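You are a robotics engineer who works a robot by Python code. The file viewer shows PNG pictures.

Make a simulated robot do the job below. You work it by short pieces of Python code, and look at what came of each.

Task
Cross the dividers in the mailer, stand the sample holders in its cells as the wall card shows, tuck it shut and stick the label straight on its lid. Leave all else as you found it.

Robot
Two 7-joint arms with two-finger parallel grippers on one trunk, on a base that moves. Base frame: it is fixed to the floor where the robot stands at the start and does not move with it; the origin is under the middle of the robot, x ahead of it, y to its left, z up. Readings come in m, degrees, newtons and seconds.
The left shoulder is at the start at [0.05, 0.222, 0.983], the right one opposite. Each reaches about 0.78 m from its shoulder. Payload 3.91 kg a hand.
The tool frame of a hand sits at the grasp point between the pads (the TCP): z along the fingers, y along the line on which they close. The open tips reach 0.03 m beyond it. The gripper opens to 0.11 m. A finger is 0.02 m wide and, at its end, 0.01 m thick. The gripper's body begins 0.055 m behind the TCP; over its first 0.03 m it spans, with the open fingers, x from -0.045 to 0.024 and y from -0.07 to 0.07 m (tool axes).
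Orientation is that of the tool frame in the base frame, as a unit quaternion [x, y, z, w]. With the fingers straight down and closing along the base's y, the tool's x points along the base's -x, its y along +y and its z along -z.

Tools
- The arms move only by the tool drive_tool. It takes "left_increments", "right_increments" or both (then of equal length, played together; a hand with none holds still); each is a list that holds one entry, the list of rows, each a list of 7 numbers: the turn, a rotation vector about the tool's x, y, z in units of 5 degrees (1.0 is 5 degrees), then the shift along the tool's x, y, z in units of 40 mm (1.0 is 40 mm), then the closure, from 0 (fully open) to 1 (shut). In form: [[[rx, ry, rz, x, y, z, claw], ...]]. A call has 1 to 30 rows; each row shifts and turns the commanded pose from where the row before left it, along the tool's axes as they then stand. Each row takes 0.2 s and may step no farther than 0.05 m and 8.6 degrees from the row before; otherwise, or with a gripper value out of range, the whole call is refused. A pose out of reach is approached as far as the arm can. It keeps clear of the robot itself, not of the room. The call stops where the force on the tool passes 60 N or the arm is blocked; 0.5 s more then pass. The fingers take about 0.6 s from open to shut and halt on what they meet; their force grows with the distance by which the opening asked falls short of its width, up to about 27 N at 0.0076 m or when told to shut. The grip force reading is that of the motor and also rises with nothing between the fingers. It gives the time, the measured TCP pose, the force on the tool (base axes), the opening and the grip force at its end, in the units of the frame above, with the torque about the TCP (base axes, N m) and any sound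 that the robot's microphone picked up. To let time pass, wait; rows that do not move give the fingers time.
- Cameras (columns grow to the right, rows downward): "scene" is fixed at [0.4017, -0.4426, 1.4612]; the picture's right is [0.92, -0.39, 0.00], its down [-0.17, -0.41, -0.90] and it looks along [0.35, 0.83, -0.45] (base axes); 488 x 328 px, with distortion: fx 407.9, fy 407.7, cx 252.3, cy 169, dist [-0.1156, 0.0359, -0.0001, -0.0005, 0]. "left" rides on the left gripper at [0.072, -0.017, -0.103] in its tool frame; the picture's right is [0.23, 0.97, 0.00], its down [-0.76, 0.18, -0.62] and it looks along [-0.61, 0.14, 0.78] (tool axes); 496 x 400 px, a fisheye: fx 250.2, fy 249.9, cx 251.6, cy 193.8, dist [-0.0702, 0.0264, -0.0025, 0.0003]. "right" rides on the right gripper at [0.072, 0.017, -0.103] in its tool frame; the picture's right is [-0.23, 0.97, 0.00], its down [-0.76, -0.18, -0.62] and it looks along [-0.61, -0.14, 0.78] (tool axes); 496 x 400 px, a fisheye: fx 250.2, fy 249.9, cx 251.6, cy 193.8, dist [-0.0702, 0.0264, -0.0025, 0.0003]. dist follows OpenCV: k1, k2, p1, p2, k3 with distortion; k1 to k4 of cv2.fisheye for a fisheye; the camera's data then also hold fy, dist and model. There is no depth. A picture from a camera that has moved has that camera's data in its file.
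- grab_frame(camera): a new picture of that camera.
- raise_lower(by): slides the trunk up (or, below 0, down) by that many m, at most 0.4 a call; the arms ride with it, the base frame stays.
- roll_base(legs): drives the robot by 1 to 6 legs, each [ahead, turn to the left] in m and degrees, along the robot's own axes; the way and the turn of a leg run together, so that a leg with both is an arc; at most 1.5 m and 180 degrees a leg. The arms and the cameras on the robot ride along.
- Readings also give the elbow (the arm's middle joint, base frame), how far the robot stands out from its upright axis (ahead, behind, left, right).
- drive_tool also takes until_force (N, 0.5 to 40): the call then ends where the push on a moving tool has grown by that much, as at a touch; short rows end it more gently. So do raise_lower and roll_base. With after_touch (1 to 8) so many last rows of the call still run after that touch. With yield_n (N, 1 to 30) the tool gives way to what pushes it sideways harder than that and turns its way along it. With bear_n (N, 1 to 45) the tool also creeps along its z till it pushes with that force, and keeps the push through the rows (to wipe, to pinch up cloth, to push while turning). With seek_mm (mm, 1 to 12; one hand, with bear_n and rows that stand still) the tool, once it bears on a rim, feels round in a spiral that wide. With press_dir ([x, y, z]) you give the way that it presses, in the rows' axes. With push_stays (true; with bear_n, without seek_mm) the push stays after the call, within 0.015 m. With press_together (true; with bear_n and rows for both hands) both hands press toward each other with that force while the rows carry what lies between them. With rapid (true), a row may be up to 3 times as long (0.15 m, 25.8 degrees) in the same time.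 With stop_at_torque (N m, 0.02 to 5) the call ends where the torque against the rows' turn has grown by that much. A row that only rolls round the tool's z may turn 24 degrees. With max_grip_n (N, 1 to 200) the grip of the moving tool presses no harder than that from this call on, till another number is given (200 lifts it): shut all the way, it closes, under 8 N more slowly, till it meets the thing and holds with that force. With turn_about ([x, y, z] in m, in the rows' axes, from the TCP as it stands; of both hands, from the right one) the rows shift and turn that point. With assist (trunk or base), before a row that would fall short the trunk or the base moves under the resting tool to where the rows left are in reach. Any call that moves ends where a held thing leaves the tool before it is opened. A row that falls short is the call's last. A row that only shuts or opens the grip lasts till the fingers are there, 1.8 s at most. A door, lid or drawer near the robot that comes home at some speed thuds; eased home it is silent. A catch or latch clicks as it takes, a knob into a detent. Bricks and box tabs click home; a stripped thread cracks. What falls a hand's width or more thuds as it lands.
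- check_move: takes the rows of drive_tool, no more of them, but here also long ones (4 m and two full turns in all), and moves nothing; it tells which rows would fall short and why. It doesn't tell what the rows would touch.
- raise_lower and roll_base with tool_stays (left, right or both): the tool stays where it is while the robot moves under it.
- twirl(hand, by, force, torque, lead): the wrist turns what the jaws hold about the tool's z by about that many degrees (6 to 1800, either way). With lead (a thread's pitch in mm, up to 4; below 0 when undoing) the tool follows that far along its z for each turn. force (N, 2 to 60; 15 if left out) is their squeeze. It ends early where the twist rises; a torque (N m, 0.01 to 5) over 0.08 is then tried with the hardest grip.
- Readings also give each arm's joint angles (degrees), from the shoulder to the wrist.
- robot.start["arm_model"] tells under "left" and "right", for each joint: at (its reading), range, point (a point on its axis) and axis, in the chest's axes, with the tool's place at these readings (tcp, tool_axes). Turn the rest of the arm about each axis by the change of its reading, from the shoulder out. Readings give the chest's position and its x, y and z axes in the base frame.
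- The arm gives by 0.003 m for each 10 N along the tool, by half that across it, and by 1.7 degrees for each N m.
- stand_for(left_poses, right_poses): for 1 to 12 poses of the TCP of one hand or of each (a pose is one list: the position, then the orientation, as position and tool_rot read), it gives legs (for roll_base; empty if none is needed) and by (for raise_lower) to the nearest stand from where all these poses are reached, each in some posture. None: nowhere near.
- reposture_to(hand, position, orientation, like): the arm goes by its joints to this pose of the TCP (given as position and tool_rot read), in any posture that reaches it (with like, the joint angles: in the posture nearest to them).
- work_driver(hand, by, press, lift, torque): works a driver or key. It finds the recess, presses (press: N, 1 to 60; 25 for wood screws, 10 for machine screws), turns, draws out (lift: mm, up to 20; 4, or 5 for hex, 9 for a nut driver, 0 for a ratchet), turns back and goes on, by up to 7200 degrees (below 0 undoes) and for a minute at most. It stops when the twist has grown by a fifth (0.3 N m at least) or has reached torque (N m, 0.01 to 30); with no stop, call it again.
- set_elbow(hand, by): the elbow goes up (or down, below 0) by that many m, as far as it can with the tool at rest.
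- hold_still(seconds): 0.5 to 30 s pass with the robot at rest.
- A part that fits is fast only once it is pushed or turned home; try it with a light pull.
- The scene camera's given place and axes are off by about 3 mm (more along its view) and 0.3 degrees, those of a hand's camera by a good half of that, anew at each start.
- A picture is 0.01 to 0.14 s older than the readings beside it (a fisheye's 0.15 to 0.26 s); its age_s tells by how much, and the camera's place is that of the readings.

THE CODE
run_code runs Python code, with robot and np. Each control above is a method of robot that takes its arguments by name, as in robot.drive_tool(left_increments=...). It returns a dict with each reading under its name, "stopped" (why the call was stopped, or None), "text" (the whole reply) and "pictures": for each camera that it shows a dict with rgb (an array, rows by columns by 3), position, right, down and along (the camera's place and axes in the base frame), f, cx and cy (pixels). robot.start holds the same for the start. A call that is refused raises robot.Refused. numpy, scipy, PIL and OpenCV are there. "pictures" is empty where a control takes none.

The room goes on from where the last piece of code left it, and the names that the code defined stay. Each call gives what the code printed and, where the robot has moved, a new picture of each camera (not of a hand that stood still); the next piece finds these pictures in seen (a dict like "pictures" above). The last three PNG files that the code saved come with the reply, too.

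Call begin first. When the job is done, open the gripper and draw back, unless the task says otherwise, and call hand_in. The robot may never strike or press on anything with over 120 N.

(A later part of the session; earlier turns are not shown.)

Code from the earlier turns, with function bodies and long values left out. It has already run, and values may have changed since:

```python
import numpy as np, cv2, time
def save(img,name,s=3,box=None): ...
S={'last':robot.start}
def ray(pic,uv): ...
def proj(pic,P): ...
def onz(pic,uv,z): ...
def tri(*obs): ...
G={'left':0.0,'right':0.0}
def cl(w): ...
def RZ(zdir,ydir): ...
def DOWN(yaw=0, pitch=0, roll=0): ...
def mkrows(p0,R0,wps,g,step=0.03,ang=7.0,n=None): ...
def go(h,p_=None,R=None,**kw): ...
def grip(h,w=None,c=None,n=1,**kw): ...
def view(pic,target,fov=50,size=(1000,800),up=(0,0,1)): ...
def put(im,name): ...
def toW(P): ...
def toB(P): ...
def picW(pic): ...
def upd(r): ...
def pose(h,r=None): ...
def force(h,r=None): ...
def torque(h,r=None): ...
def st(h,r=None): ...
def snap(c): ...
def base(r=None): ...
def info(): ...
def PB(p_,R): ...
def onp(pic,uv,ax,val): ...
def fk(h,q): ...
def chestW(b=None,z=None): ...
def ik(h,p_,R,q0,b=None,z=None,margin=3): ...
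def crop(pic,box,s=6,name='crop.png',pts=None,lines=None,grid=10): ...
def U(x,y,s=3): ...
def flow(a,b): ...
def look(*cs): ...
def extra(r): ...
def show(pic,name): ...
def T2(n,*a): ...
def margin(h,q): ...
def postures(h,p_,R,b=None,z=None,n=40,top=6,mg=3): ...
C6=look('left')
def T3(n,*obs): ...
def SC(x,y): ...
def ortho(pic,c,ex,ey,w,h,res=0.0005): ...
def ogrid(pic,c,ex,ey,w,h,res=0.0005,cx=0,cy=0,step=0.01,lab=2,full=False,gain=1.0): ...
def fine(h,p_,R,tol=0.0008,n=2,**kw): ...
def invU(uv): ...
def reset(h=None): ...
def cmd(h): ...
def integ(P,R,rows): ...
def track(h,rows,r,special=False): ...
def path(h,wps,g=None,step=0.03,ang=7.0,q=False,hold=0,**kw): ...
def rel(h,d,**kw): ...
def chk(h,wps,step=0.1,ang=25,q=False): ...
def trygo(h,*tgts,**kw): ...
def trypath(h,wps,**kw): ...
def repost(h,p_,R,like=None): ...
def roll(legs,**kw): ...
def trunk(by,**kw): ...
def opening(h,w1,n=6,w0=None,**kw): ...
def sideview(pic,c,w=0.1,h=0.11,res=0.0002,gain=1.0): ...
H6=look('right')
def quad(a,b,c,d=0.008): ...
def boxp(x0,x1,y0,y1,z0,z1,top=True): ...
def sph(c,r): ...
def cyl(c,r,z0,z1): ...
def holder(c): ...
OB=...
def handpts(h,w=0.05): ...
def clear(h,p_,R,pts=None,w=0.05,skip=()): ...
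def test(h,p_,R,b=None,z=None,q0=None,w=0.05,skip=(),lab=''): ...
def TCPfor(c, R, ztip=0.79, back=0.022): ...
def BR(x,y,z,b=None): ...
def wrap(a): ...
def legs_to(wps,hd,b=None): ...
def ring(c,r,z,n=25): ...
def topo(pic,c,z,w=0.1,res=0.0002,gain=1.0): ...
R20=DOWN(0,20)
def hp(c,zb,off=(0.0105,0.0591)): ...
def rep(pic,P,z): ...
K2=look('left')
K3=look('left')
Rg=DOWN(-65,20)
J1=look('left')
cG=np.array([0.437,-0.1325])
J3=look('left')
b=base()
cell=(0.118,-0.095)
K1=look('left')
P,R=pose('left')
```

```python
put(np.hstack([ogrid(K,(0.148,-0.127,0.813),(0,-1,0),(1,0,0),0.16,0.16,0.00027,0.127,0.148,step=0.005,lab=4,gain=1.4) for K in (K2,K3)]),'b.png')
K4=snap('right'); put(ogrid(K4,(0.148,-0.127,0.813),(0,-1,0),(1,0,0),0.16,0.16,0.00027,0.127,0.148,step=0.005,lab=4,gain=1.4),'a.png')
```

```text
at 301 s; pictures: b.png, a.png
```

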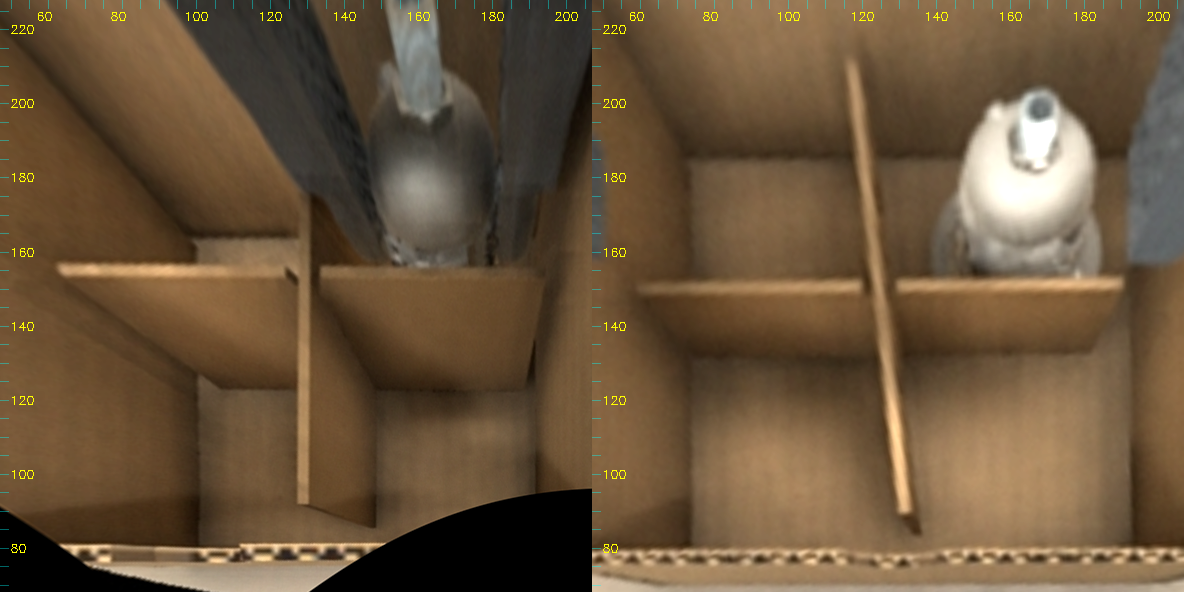

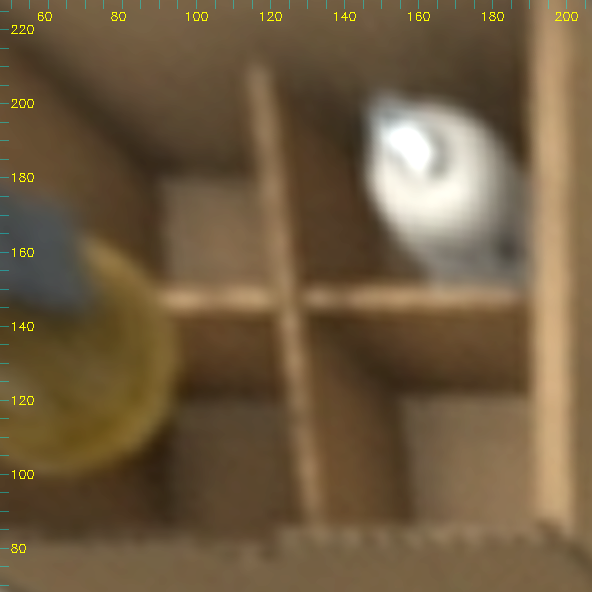

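```python
print('K3 FL,FR,BL',onz(K3,[U(388,929),U(1030,1072),U(560,540)],0.847))
print('K1 FL,FR,BR',onz(K1,[U(462,948),U(1187,1057),U(1107,697)],0.847))
print('H6 FL,FR,BR',onz(H6,[U(418,1133),U(1133,953),U(922,555)],0.847))
print('washer',onz(K3,U(1106,1112),0.768),onz(K1,U(1219,1166),0.768),onz(H6,U(1189,968),0.768),onz(C6,U(1080,997),0.768))
print('white top',onz(K3,U(895,692),0.834),onz(K1,U(982,754),0.834))
```

```text
K3 FL,FR,BL [[ 0.0737 -0.0502  0.847 ]
 [ 0.0738 -0.2126  0.847 ]
 [ 0.2118 -0.0496  0.847 ]]
K1 FL,FR,BR [[ 0.0732 -0.0477  0.847 ]
 [ 0.0741 -0.2114  0.847 ]
 [ 0.2139 -0.2118  0.847 ]]
H6 FL,FR,BR [[ 0.0693 -0.0419  0.847 ]
 [ 0.0714 -0.2089  0.847 ]
 [ 0.2132 -0.2074  0.847 ]]
washer [ 0.0665 -0.2765  0.768 ] [ 0.0682 -0.2773  0.768 ] [ 0.064  -0.2779  0.768 ] [ 0.0673 -0.2767  0.768 ]
white top [ 0.1852 -0.1656  0.834 ] [ 0.1885 -0.1658  0.834 ]
at 301 s; pictures: none, as the robot has not moved
```

```python
def trace(h,c,n=8,**kw):
    G[h]=c; t0=S['last']['t']; rows=[[0,0,0,0,0,0.002,c]]
    r=upd(robot.drive_tool(**{h+'_increments':[rows]},**kw)); out=[(round(r['t']-t0,2),r[h+'_grip_width'])]
    for i in range(n):
        r=robot.grab_frame(camera=h); 
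        if h+'_grip_width' in r: out.append((round(r['t']-t0,2),r[h+'_grip_width']))
    r=upd(robot.hold_still(seconds=0.5)); out.append((round(r['t']-t0,2),r[h+'_grip_width'])); print(round((1-c)*0.11,4),out)
grip('right',c=1.0,max_grip_n=15)
trace('right',cl(0.0067),4)
trace('right',cl(0.037),4)
trace('right',cl(0.0435),4)
trace('right',cl(0.045),4)
```

```text
right t306.0 p [-0.0009 -0.4062  1.1396] z [ 0.173 -0.002 -0.985] y [ 0.009  1.    -0.001] F [0.4 0.1 0.7] T [-0.01  0.02  0.02] w 0.0 gf 4.8 
0.0067 [(0.6, 0.0059), (1.1, 0.0059)]
0.037 [(0.6, 0.037), (1.1, 0.037)]
0.0435 [(0.6, 0.043), (1.2, 0.043)]
0.045 [(0.7, 0.045), (1.3, 0.045)]
at 311 s; pictures: scene, right
```

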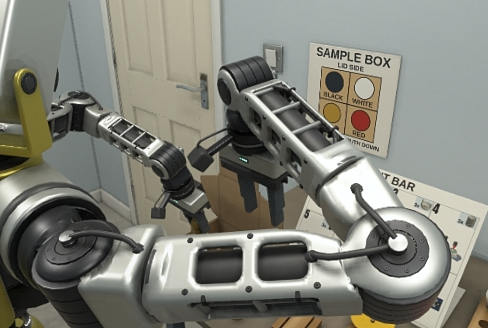

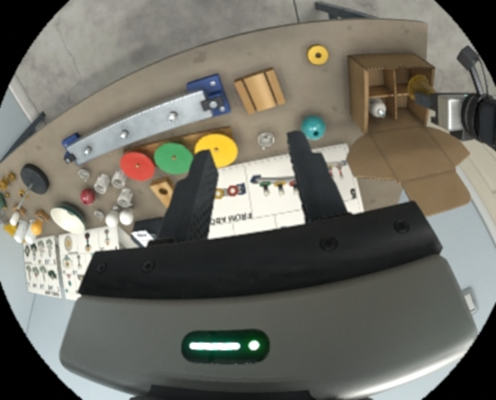

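```python
trypath('left',[((0.09,-0.08,0.97),R20),((0.05,0.08,1.0),R20)])
trypath('right',[((0.08,-0.2,1.0),DOWN(0,0)),((0.125,-0.129,0.91),DOWN(0,0))],g=cl(0.09))
L1=look('right')
def three(K,c=(0.146,-0.129),zs=(0.813,0.847),w=0.18,res=0.00028,gain=1.4): return np.hstack([ogrid(K,(c[0],c[1],z),(0,-1,0),(1,0,0),w,w,res,-c[1],c[0],step=0.005,lab=4,gain=gain) for z in zs])
put(three(L1),'a.png')
```

```text
left t312.9 p [0.0482 0.0801 1.0011] z [ 0.34  -0.001 -0.94 ] y [ 0.001  1.    -0.001] F [-0.4  0.4 -0.5] T [0.   0.   0.02] w 0.0366 gf 13.3 
right t316.1 p [ 0.1261 -0.1309  0.9088] z [-0.001 -0.004 -1.   ] y [-0.004  1.    -0.004] F [ 0.3 -0.3  0. ] T [0.01 0.02 0.01] w 0.0896 gf 0.2
at 317 s; pictures: scene, right, left, a.png
```

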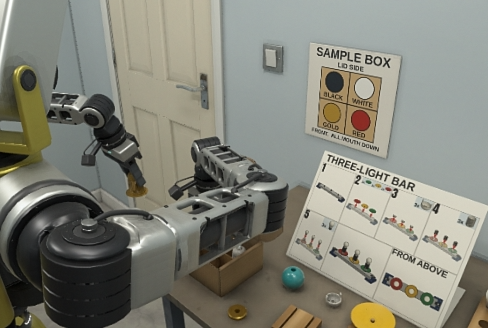

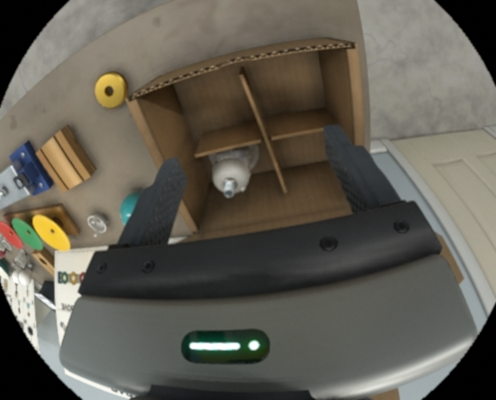

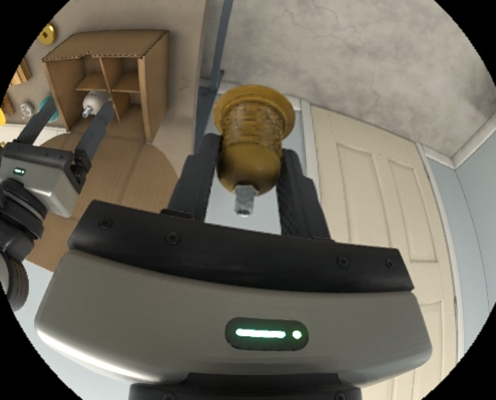

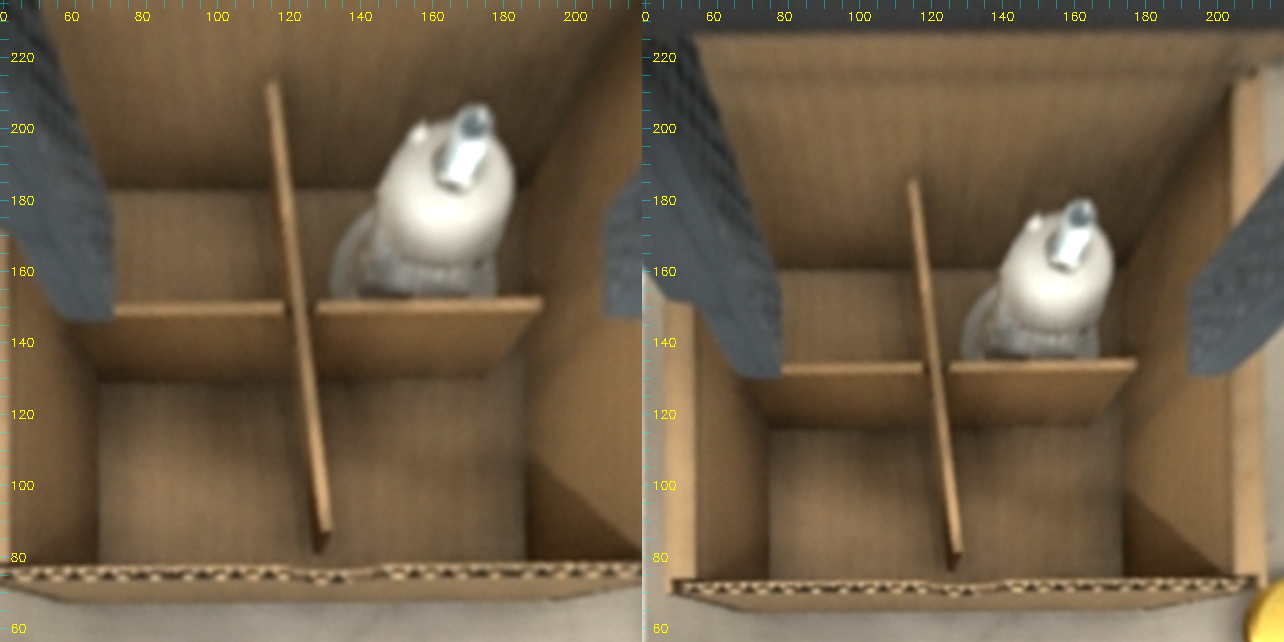

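```python
print(cmd('right')[0])
grip('right',w=0.018)
go('right',(0.125,-0.126,0.86),DOWN(0,0),hold=1)
go('right',(0.125,-0.126,0.826),DOWN(0,0),step=0.008,hold=2)
grip('right',c=1.0,max_grip_n=7)
L2=look('right'); st('right')
rel('right',(0,-0.003,0),step=0.001,hold=2)
L3=look('right'); put(three(L3,zs=(0.813,0.763)),'a.png'); show(L3,'b.png')
```

```text
[ 0.1256 -0.13    0.9094]
right t319.6 p [ 0.1264 -0.1314  0.9089] z [ 0.002 -0.    -1.   ] y [-0.001  1.    -0.   ] F [ 0.4  0.5 -0.3] T [ 0.01 -0.02 -0.01] w 0.0194 gf 0.0 
right t320.8 p [ 0.1242 -0.126   0.8589] z [-0.    -0.002 -1.   ] y [-0.001  1.    -0.002] F [-1.1  0.3  0. ] T [-0.01  0.02 -0.03] w 0.0184 gf 0.0 
right t322.3 p [ 0.124  -0.1254  0.8255] z [-0.    -0.002 -1.   ] y [-0.001  1.    -0.002] F [0.6 0.5 0.4] T [0.01 0.01 0.02] w 0.0184 gf 0.0 
right t324.0 p [ 0.1238 -0.1258  0.8253] z [ 0.007  0.003 -1.   ] y [-0.004  1.     0.003] F [-0.5  0.6 -0.6] T [-0.    0.02  0.  ] w 0.0023 gf 9.1 
right t324.5 p [ 0.1239 -0.1258  0.8253] z [ 0.007  0.003 -1.   ] y [-0.004  1.     0.003] F [ 0.2 -0.2  0.3] T [-0.02 -0.02  0.01] w 0.0021 gf 7.9 
right t325.6 p [ 0.1247 -0.1279  0.8256] z [ 0.007  0.003 -1.   ] y [-0.004  1.     0.003] F [ 0.2 -0.2 -1.1] T [-0.02  0.01 -0.04] w 0.0021 gf 9.0
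at 326 s; pictures: scene, right, a.png, b.png
```

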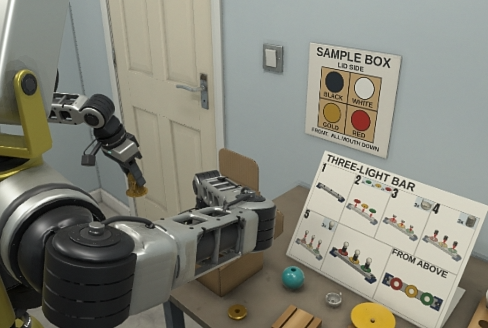

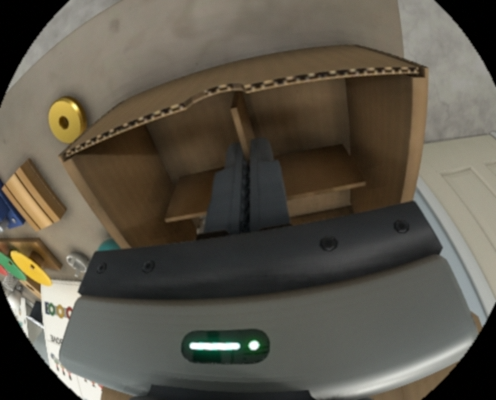

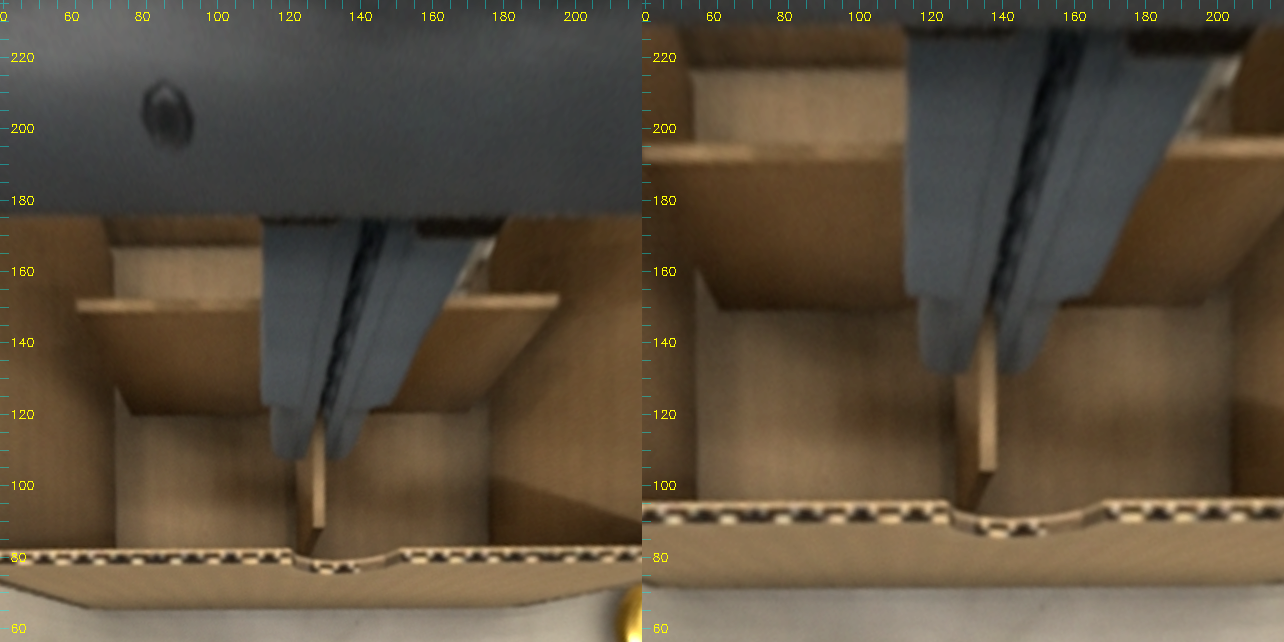

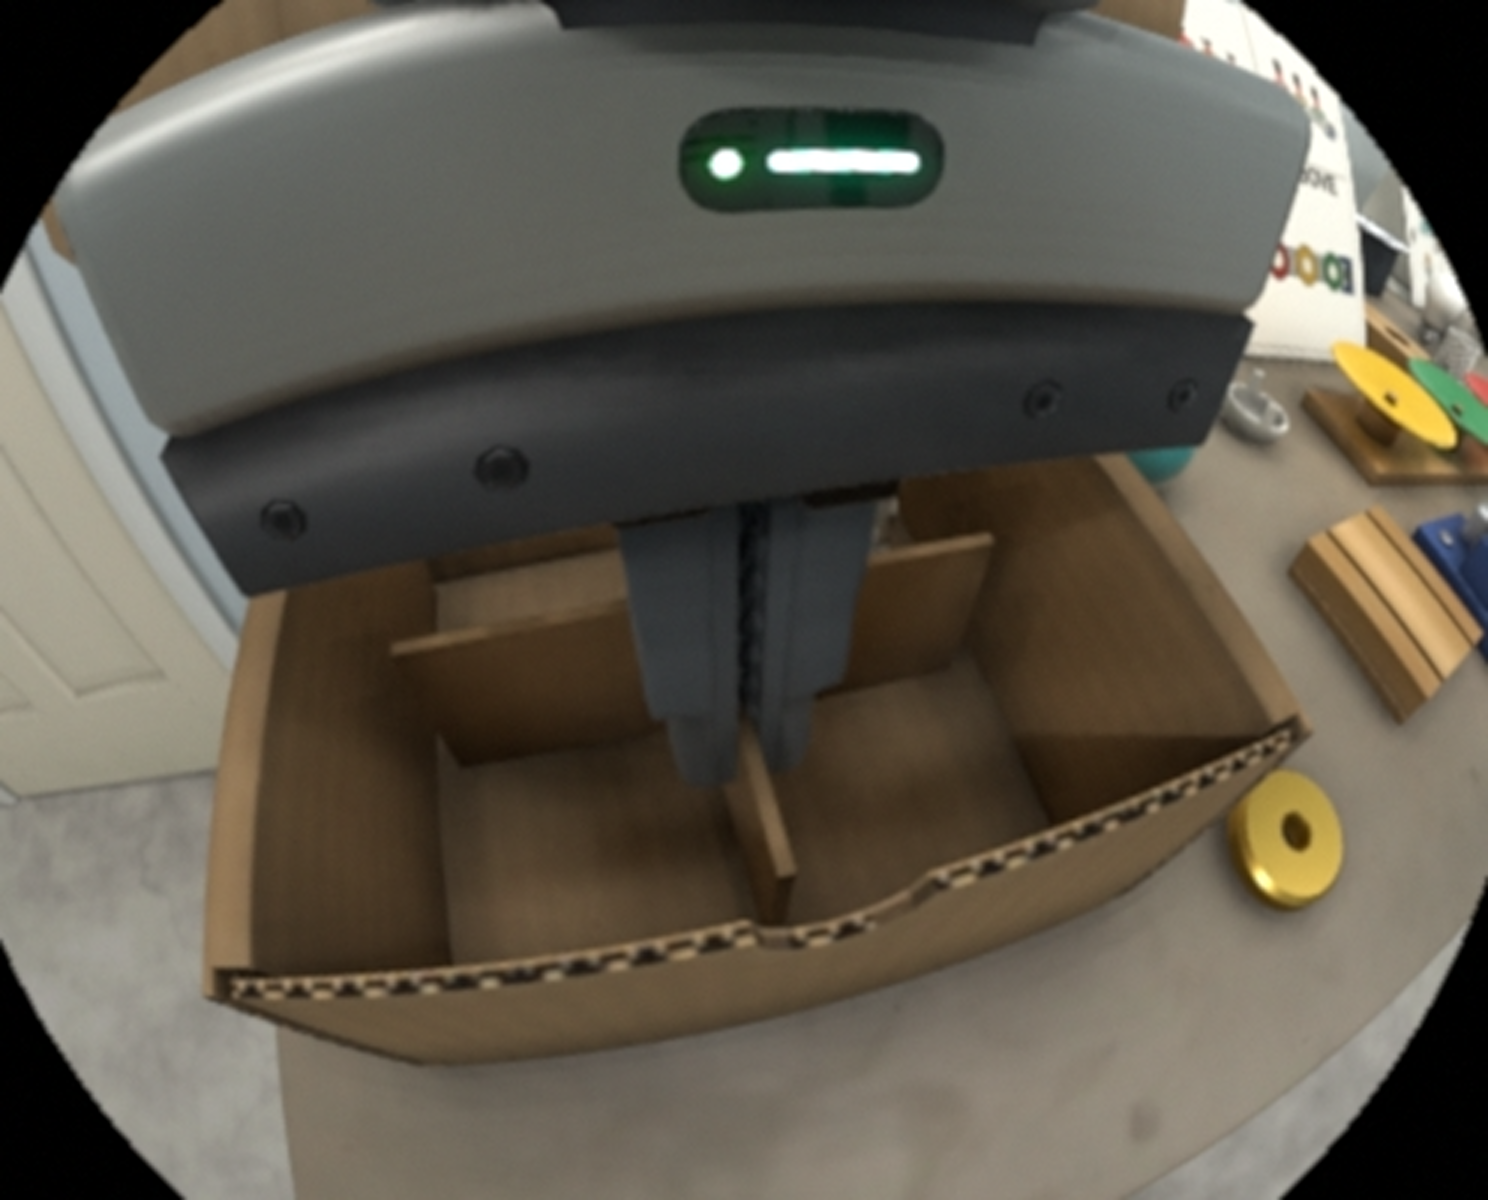

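```python
opening('right',0.012,n=1)
rel('right',(0,0,0.07),step=0.01)
go('right',(0.125,-0.129,0.91),DOWN(0,0)); grip('right',w=0.09)
L4=look('right'); put(three(L4),'a.png')
trypath('right',[((0.08,-0.2,1.0),DOWN(0,0)),((0.06,-0.38,1.0),DOWN(30,10)),((0.15,-0.33,0.97),DOWN(90,15))])
cell=(0.118,-0.0955)
trypath('left',[((0.08,-0.08,0.98),R20),(hp(cell,0.87),R20)])
go('left',hp(cell,0.85),R20); go('left',hp(cell,0.818),R20,step=0.008,hold=2)
K1,K4=look('left','right'); show(K1,'b.png'); P,R=pose('left'); st('left')
put(np.hstack([ogrid(K,(0.13,-0.11,0.813),(0,-1,0),(1,0,0),0.15,0.15,0.00025,0.11,0.13,step=0.005,lab=4,gain=1.4) for K in (K1,K4)]),'c.png')
```

```text
right t326.7 p [ 0.1248 -0.128   0.8255] z [ 0.007  0.003 -1.   ] y [-0.004  1.     0.003] F [-0.4  0.1  1.3] T [ 0.01 -0.04  0.01] w 0.0125 gf 0.1 
right t328.5 p [ 0.1229 -0.1288  0.8973] z [ 0.007  0.003 -1.   ] y [-0.004  1.     0.003] F [-0.1  0.7  0.6] T [-0.02 -0.    0.02] w 0.0125 gf 0.1 
right t329.2 p [ 0.1237 -0.1289  0.9094] z [ 0.007  0.005 -1.   ] y [-0.004  1.     0.005] F [ 0.3 -0.3 -0.6] T [-0.01  0.03 -0.01] w 0.0125 gf 0.1 
right t330.0 p [ 0.1237 -0.1293  0.9096] z [ 0.007  0.005 -1.   ] y [-0.004  1.     0.005] F [ 0.6 -0.1 -0.4] T [-0.01  0.    0.03] w 0.09 gf 0.0 
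right t335.2 p [ 0.1509 -0.3301  0.971 ] z [-0.003  0.261 -0.965] y [-1.    -0.001  0.002] F [0.1 0.2 0.2] T [-0.01 -0.02  0.01] w 0.09 gf 0.0 
left t337.3 p [ 0.1068 -0.0954  0.9291] z [ 0.344 -0.001 -0.939] y [-0.003  1.    -0.002] F [-0.1  0.2 -0.6] T [ 0.01 -0.02  0.03] w 0.0366 gf 13.5 
left t337.9 p [ 0.1074 -0.0972  0.9082] z [ 0.344 -0.001 -0.939] y [-0.003  1.    -0.002] F [-0.4 -0.2 -0.1] T [-0.02 -0.01 -0.03] w 0.0366 gf 13.6 
left t339.1 p [ 0.1072 -0.0951  0.8776] z [ 0.344 -0.001 -0.939] y [-0.005  1.    -0.003] F [-0.3 -0.4  0. ] T [ 0.01 -0.03  0.02] w 0.0366 gf 13.8 
left t339.6 p [ 0.1072 -0.0951  0.8776] z [ 0.342 -0.001 -0.94 ] y [-0.004  1.    -0.002] F [-0.4 -0.5 -0.1] T [ 0.04 -0.01  0.03] w 0.0366 gf 12.9
at 340 s; pictures: scene, right, left, a.png, b.png, c.png
```

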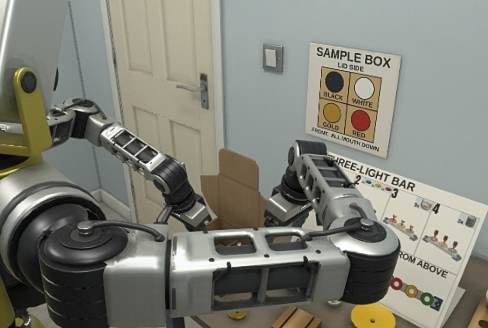

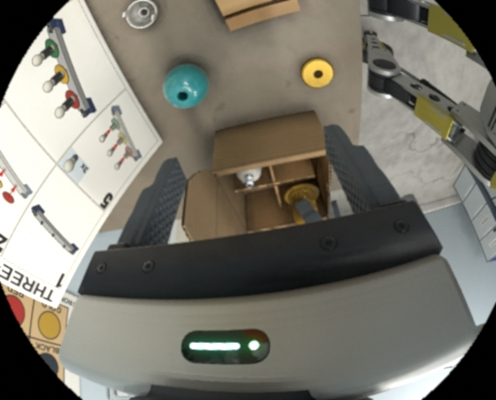

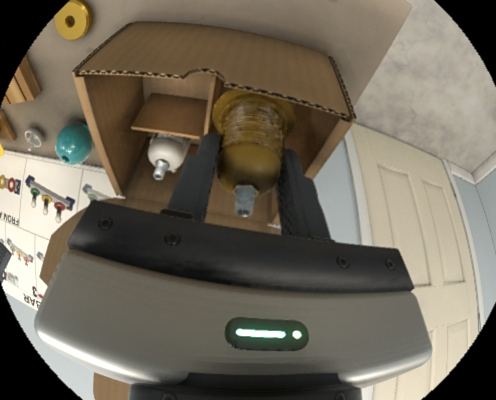

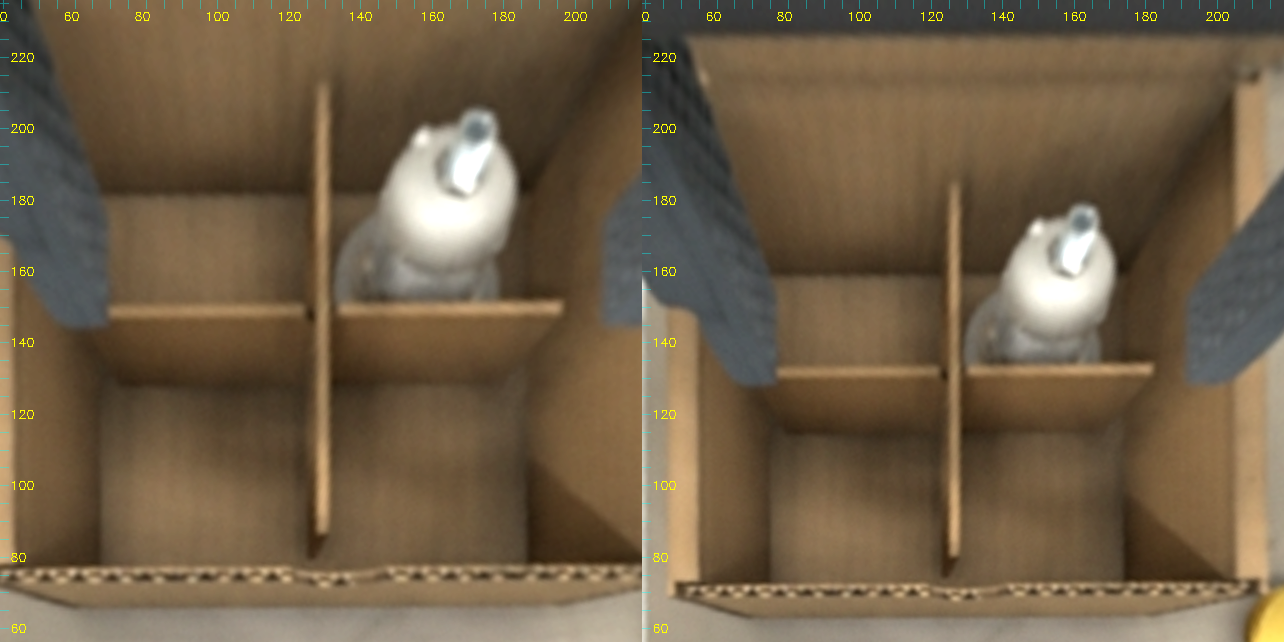

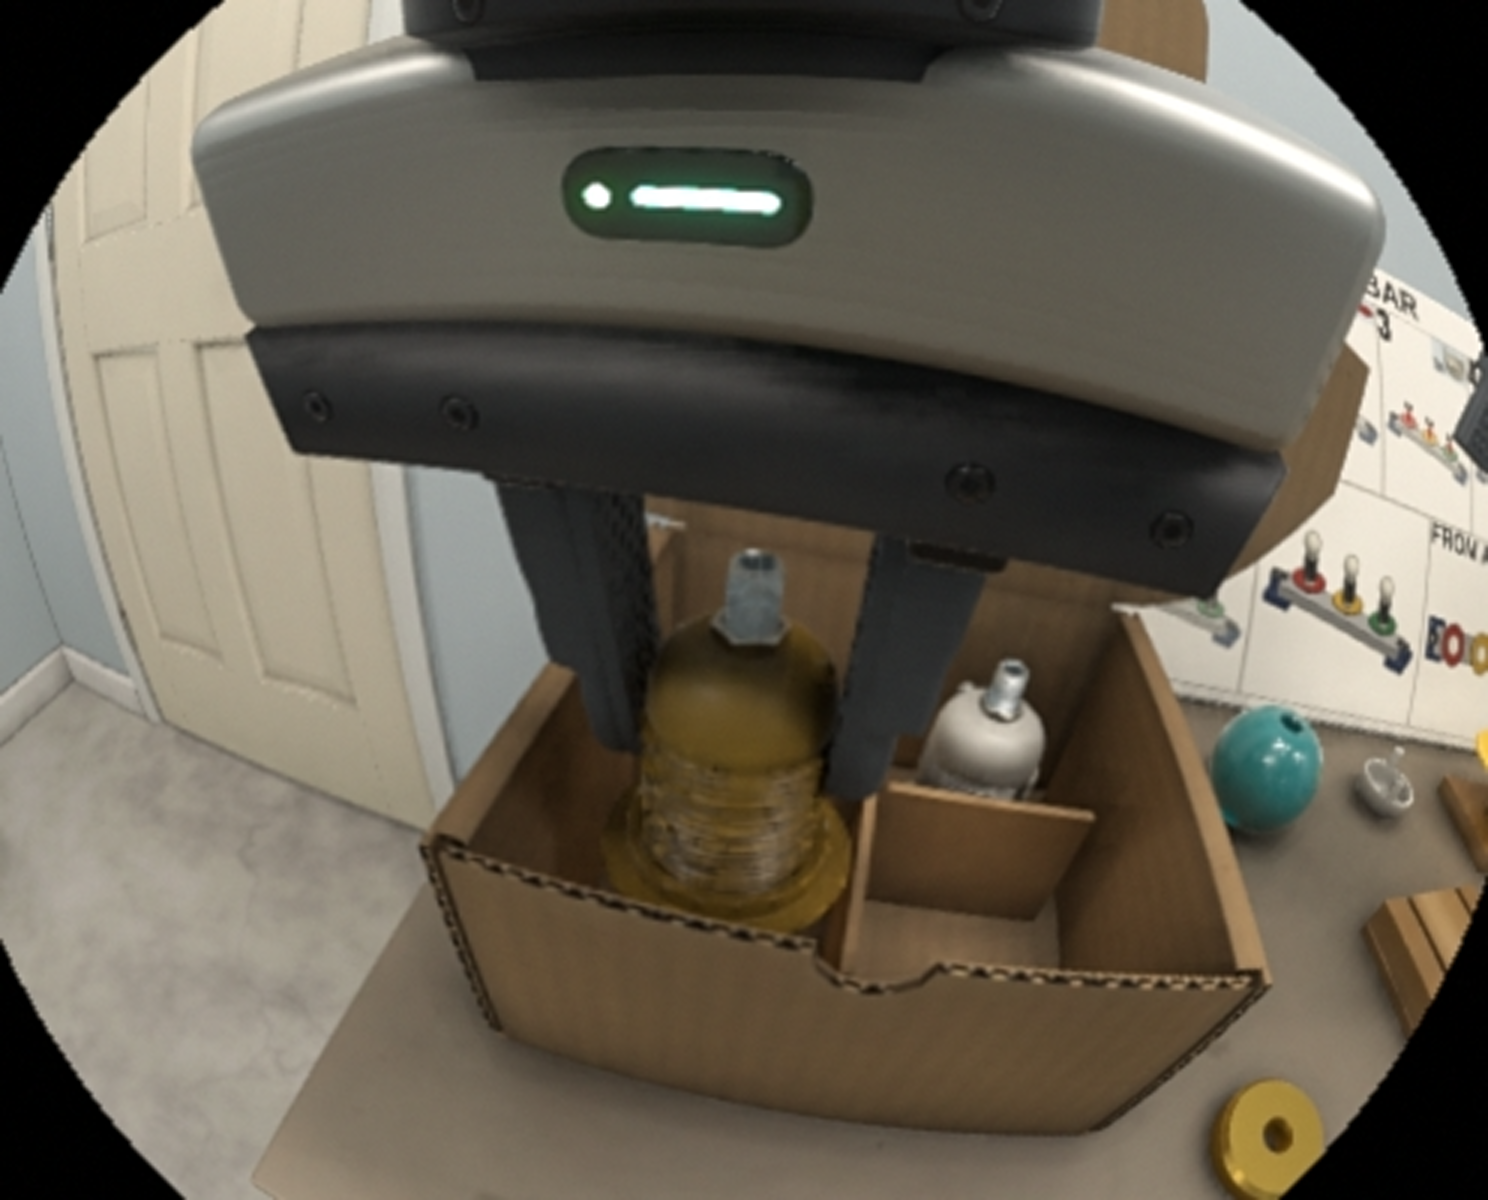

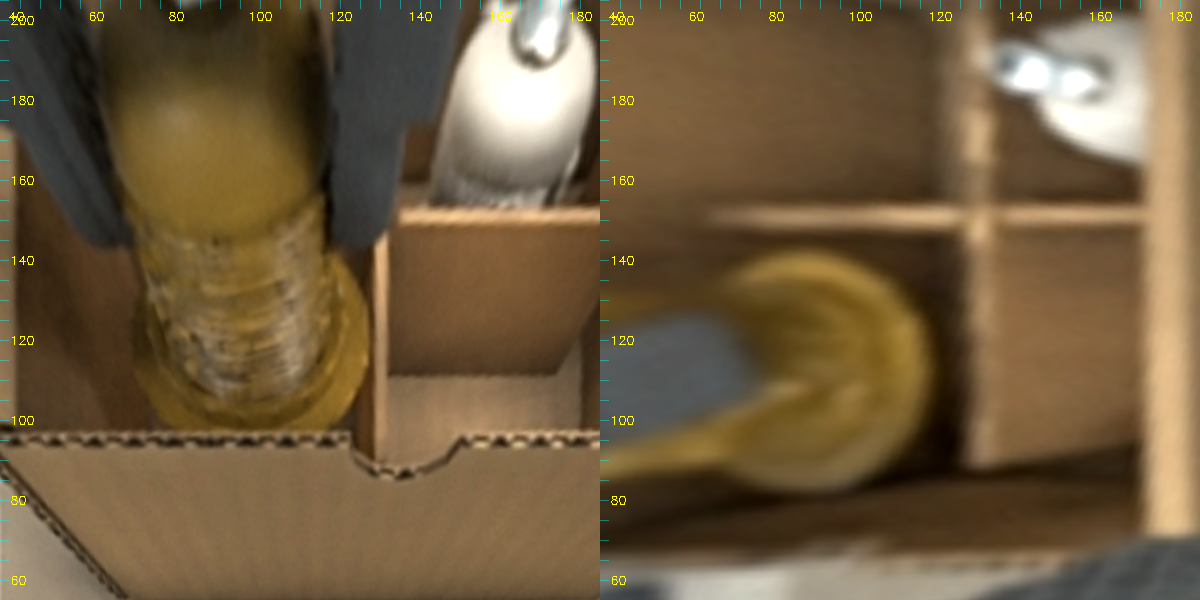

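```python
rel('left',(0.0025,0.001,-0.002),step=0.002,q=True)
r=rel('left',(0,0,-0.058),step=0.002,until_force=2.0)
K2,K4=look('left','right')
opening('left',0.0425,n=1)
K5,K6=look('left','right')
rel('left',(0,0,0.08),step=0.008,hold=1)
go('left',(0.125,-0.127,0.92),DOWN(0,0)); grip('left',w=0.09)
K3=look('left'); put(three(K3),'a.png')
put(np.hstack([ogrid(K,(0.13,-0.13,0.813),(0,-1,0),(1,0,0),0.17,0.17,0.00028,0.13,0.13,step=0.005,lab=4,gain=1.4) for K in (K2,K5)]),'c.png')
```

```text
>> stopped in row 29 (left hand): the force on the tool changed by as much as was asked; the commanded pose now lies on the row's line, as far along as the tool got
left t346.5 p [ 0.1101 -0.094   0.8214] z [ 0.343 -0.003 -0.939] y [-0.003  1.    -0.004] F [-0.6 -0.5  0.3] T [-0.03  0.   -0.01] w 0.0366 gf 13.1 STOP:stopped in row 29 (left hand): the force on the tool changed by as much as was asked; the commanded pose now lies on the row's line, as far along as the tool got
left t348.0 p [ 0.1102 -0.0938  0.8214] z [ 0.343 -0.003 -0.939] y [-0.001  1.    -0.004] F [-0.5  0.1 -0.1] T [0.01 0.03 0.04] w 0.0421 gf 0.1 
left t350.8 p [ 0.1106 -0.0934  0.9009] z [ 0.343 -0.003 -0.939] y [-0.003  1.    -0.004] F [0.1 1.4 1.1] T [ 0.02 -0.03 -0.02] w 0.0421 gf 0.1 
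left t351.9 p [ 0.1238 -0.1272  0.9187] z [-0.004  0.003 -1.   ] y [0.001 1.    0.003] F [0.2 0.5 0.4] T [ 0.01 -0.    0.03] w 0.0421 gf 0.0 
left t352.4 p [ 0.1237 -0.1274  0.9187] z [-0.002  0.002 -1.   ] y [0.001 1.    0.002] F [0.4 0.4 0.1] T [-0.   -0.01  0.  ] w 0.09 gf 0.1
at 353 s; pictures: scene, left, a.png, c.png
```

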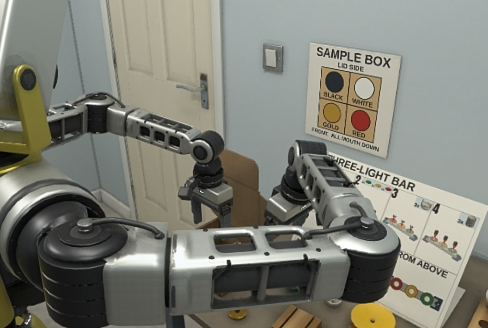

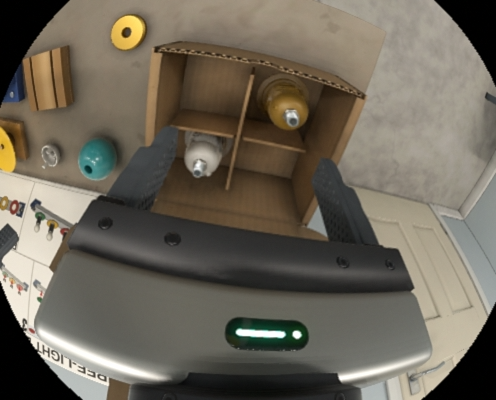

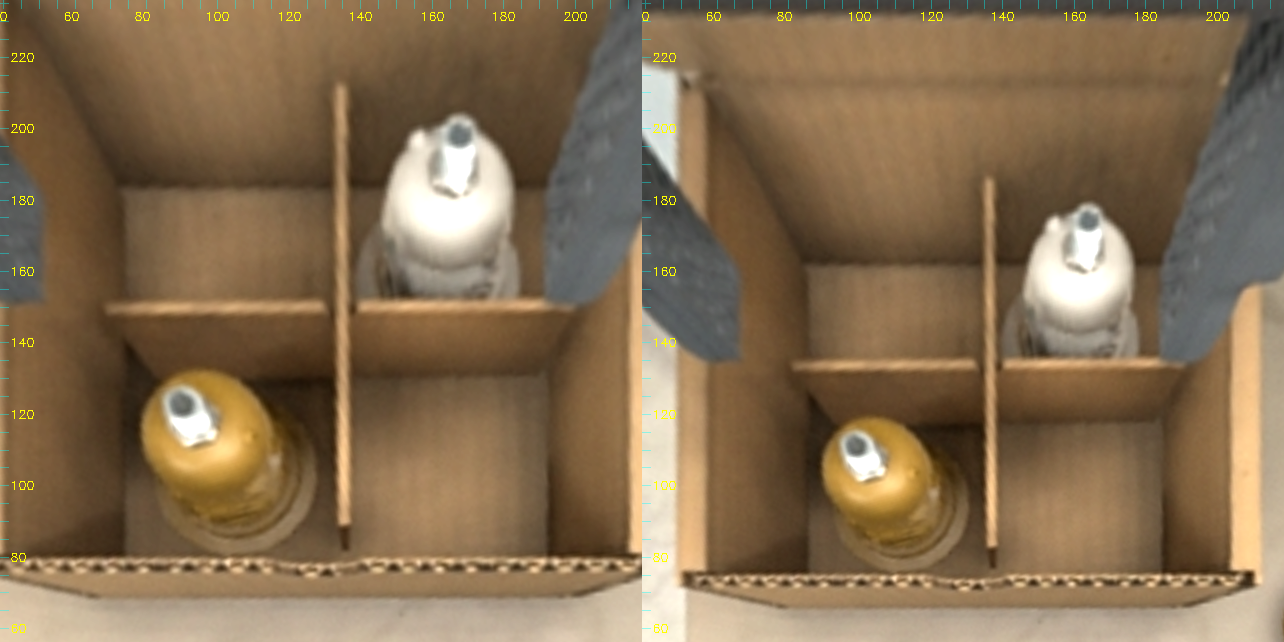

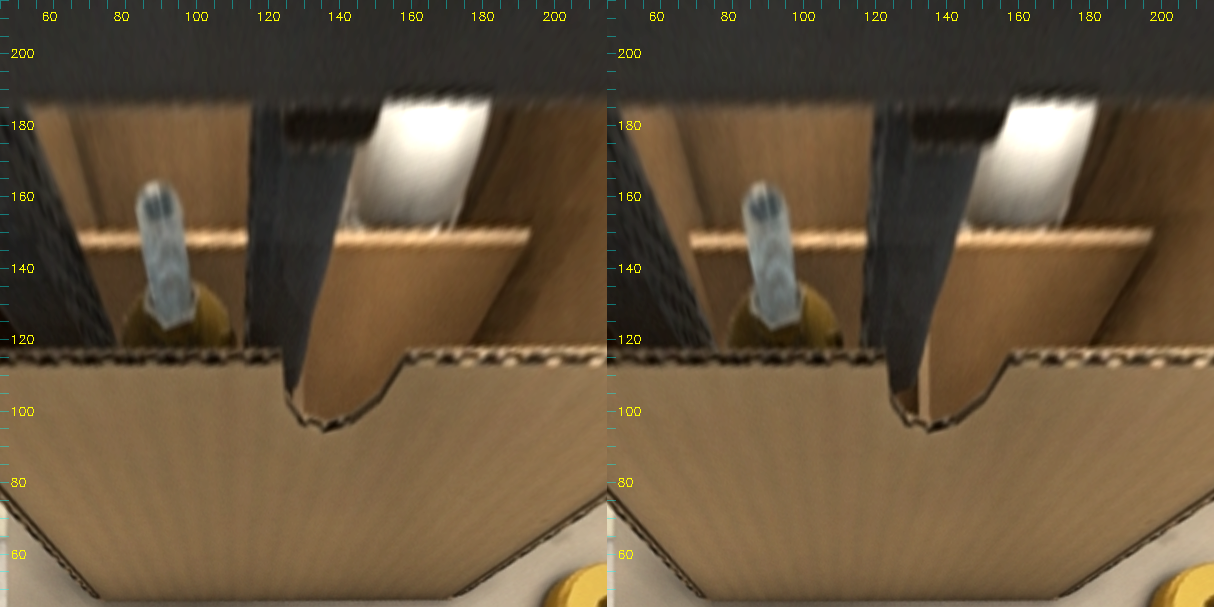

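```python
grip('left',w=0.012)
go('left',(0.104,-0.1345,0.87),DOWN(0,0),hold=2)
L2=look('left'); P,R=pose('left'); show(L2,'b.png')
print('d2 line',onz(L2,[(250,120)],0.813))
put(three(L2,zs=(0.813,)),'a.png')
```

```text
left t356.3 p [ 0.1237 -0.1275  0.9186] z [-0.002  0.002 -1.   ] y [0.001 1.    0.002] F [ 0.   0.5 -0.8] T [-0.01 -0.05 -0.02] w 0.0126 gf 0.0 
left t357.3 p [ 0.1045 -0.1368  0.8708] z [-0.002  0.002 -1.   ] y [0.001 1.    0.002] F [ 0.2 -0.1 -0.2] T [ 0.   -0.04  0.05] w 0.0126 gf 0.0 
d2 line [ 0.0935 -0.1392  0.813 ]
at 358 s; pictures: scene, left, b.png, a.png
```

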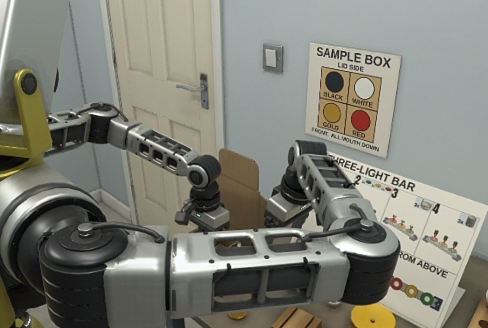

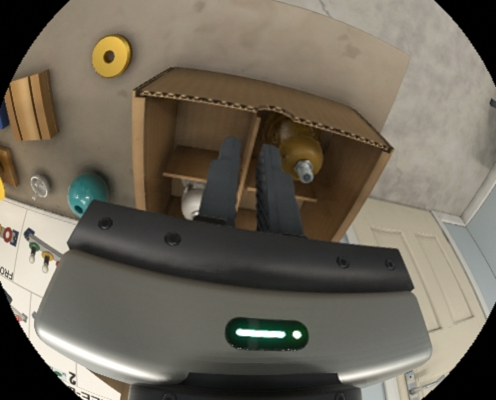

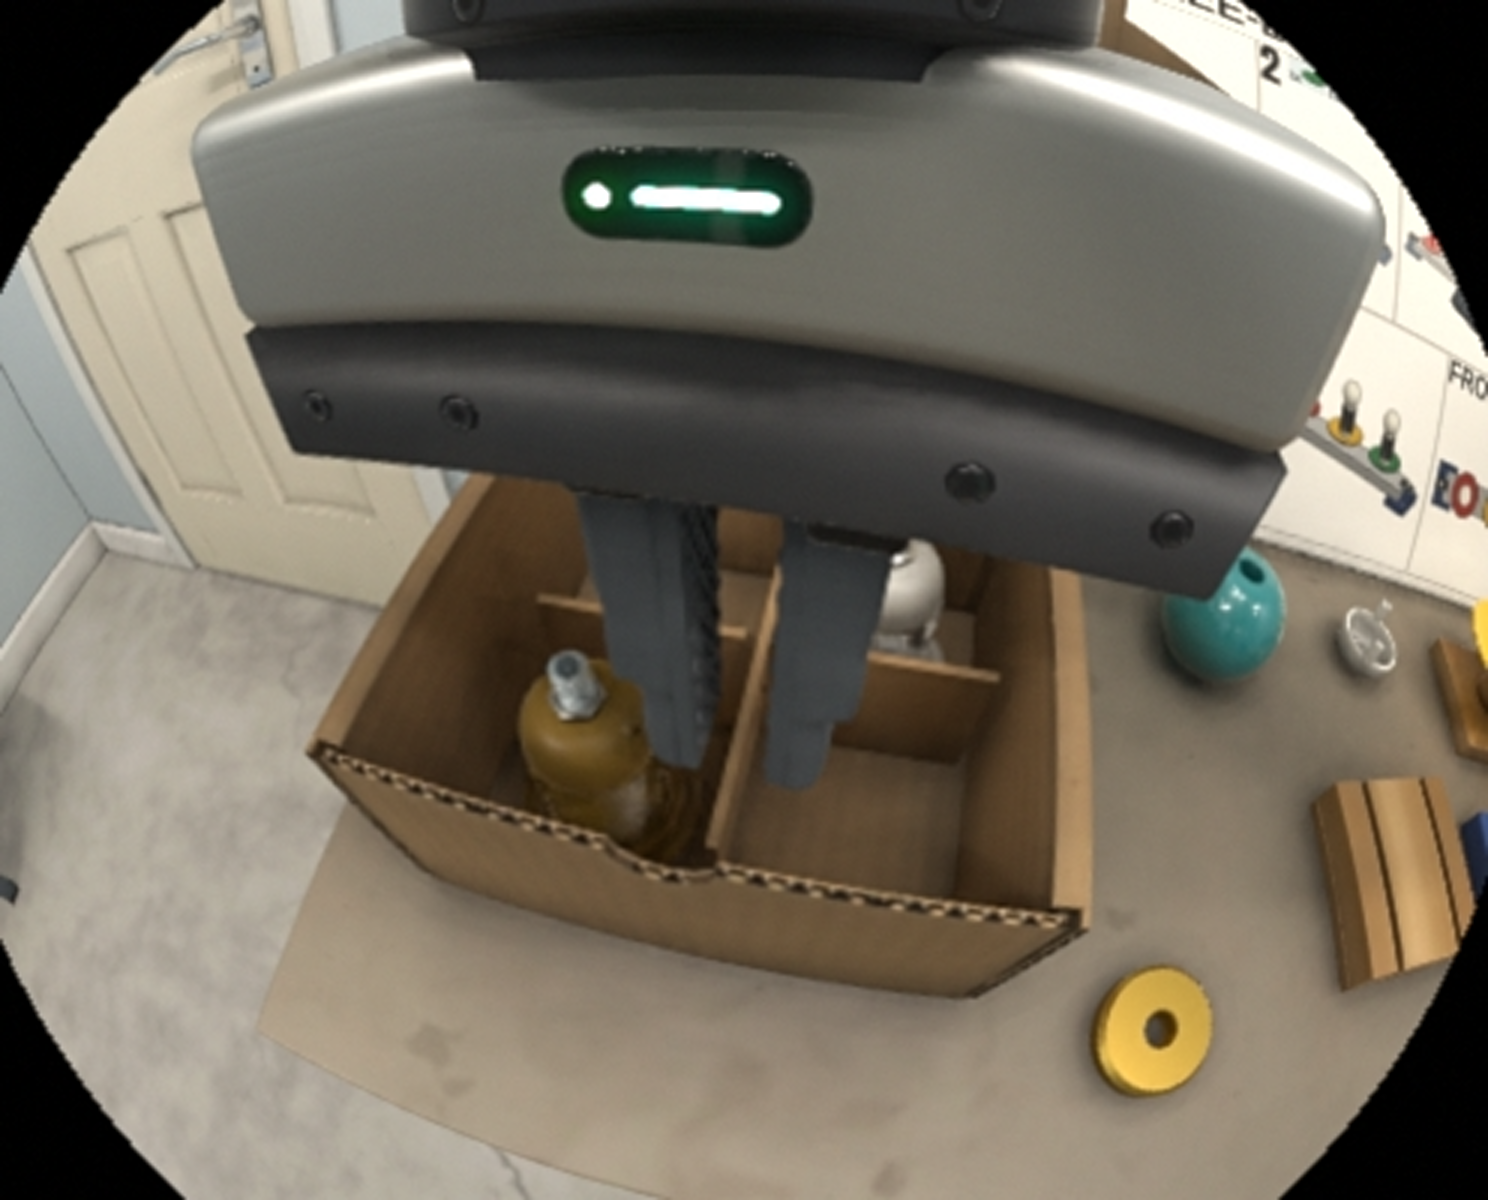

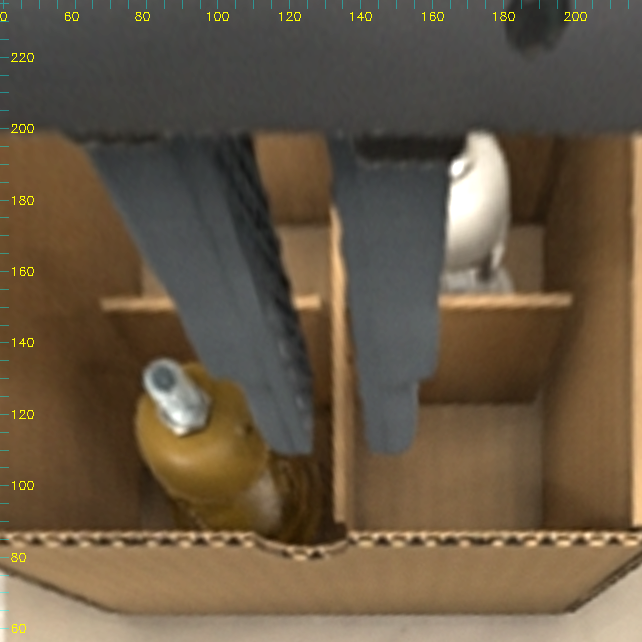

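```python
rel('left',(0,0.0015,-0.002),q=True)
rel('left',(0,0,-0.039),step=0.004,until_force=2.0)
grip('left',c=1.0,max_grip_n=7)
rel('left',(0,0.0035,0),step=0.001,hold=2)
L3=look('left'); put(three(L3,zs=(0.813,0.763)),'a.png')
```

```text
left t361.0 p [ 0.1032 -0.133   0.8296] z [-0.002  0.002 -1.   ] y [0.001 1.    0.002] F [-0.5  0.  -0.4] T [ 0.01 -0.03  0.02] w 0.0126 gf 0.1 
left t361.7 p [ 0.1033 -0.1331  0.8295] z [-0.002  0.002 -1.   ] y [0.001 1.    0.002] F [0.1 0.3 0.6] T [ 0.02 -0.03 -0.03] w 0.0026 gf 5.5 
left t363.0 p [ 0.1018 -0.1308  0.8297] z [-0.002  0.002 -1.   ] y [0.001 1.    0.002] F [-0.1 -0.3 -0.1] T [ 0.03 -0.    0.03] w 0.0026 gf 5.3
at 364 s; pictures: scene, left, a.png
```

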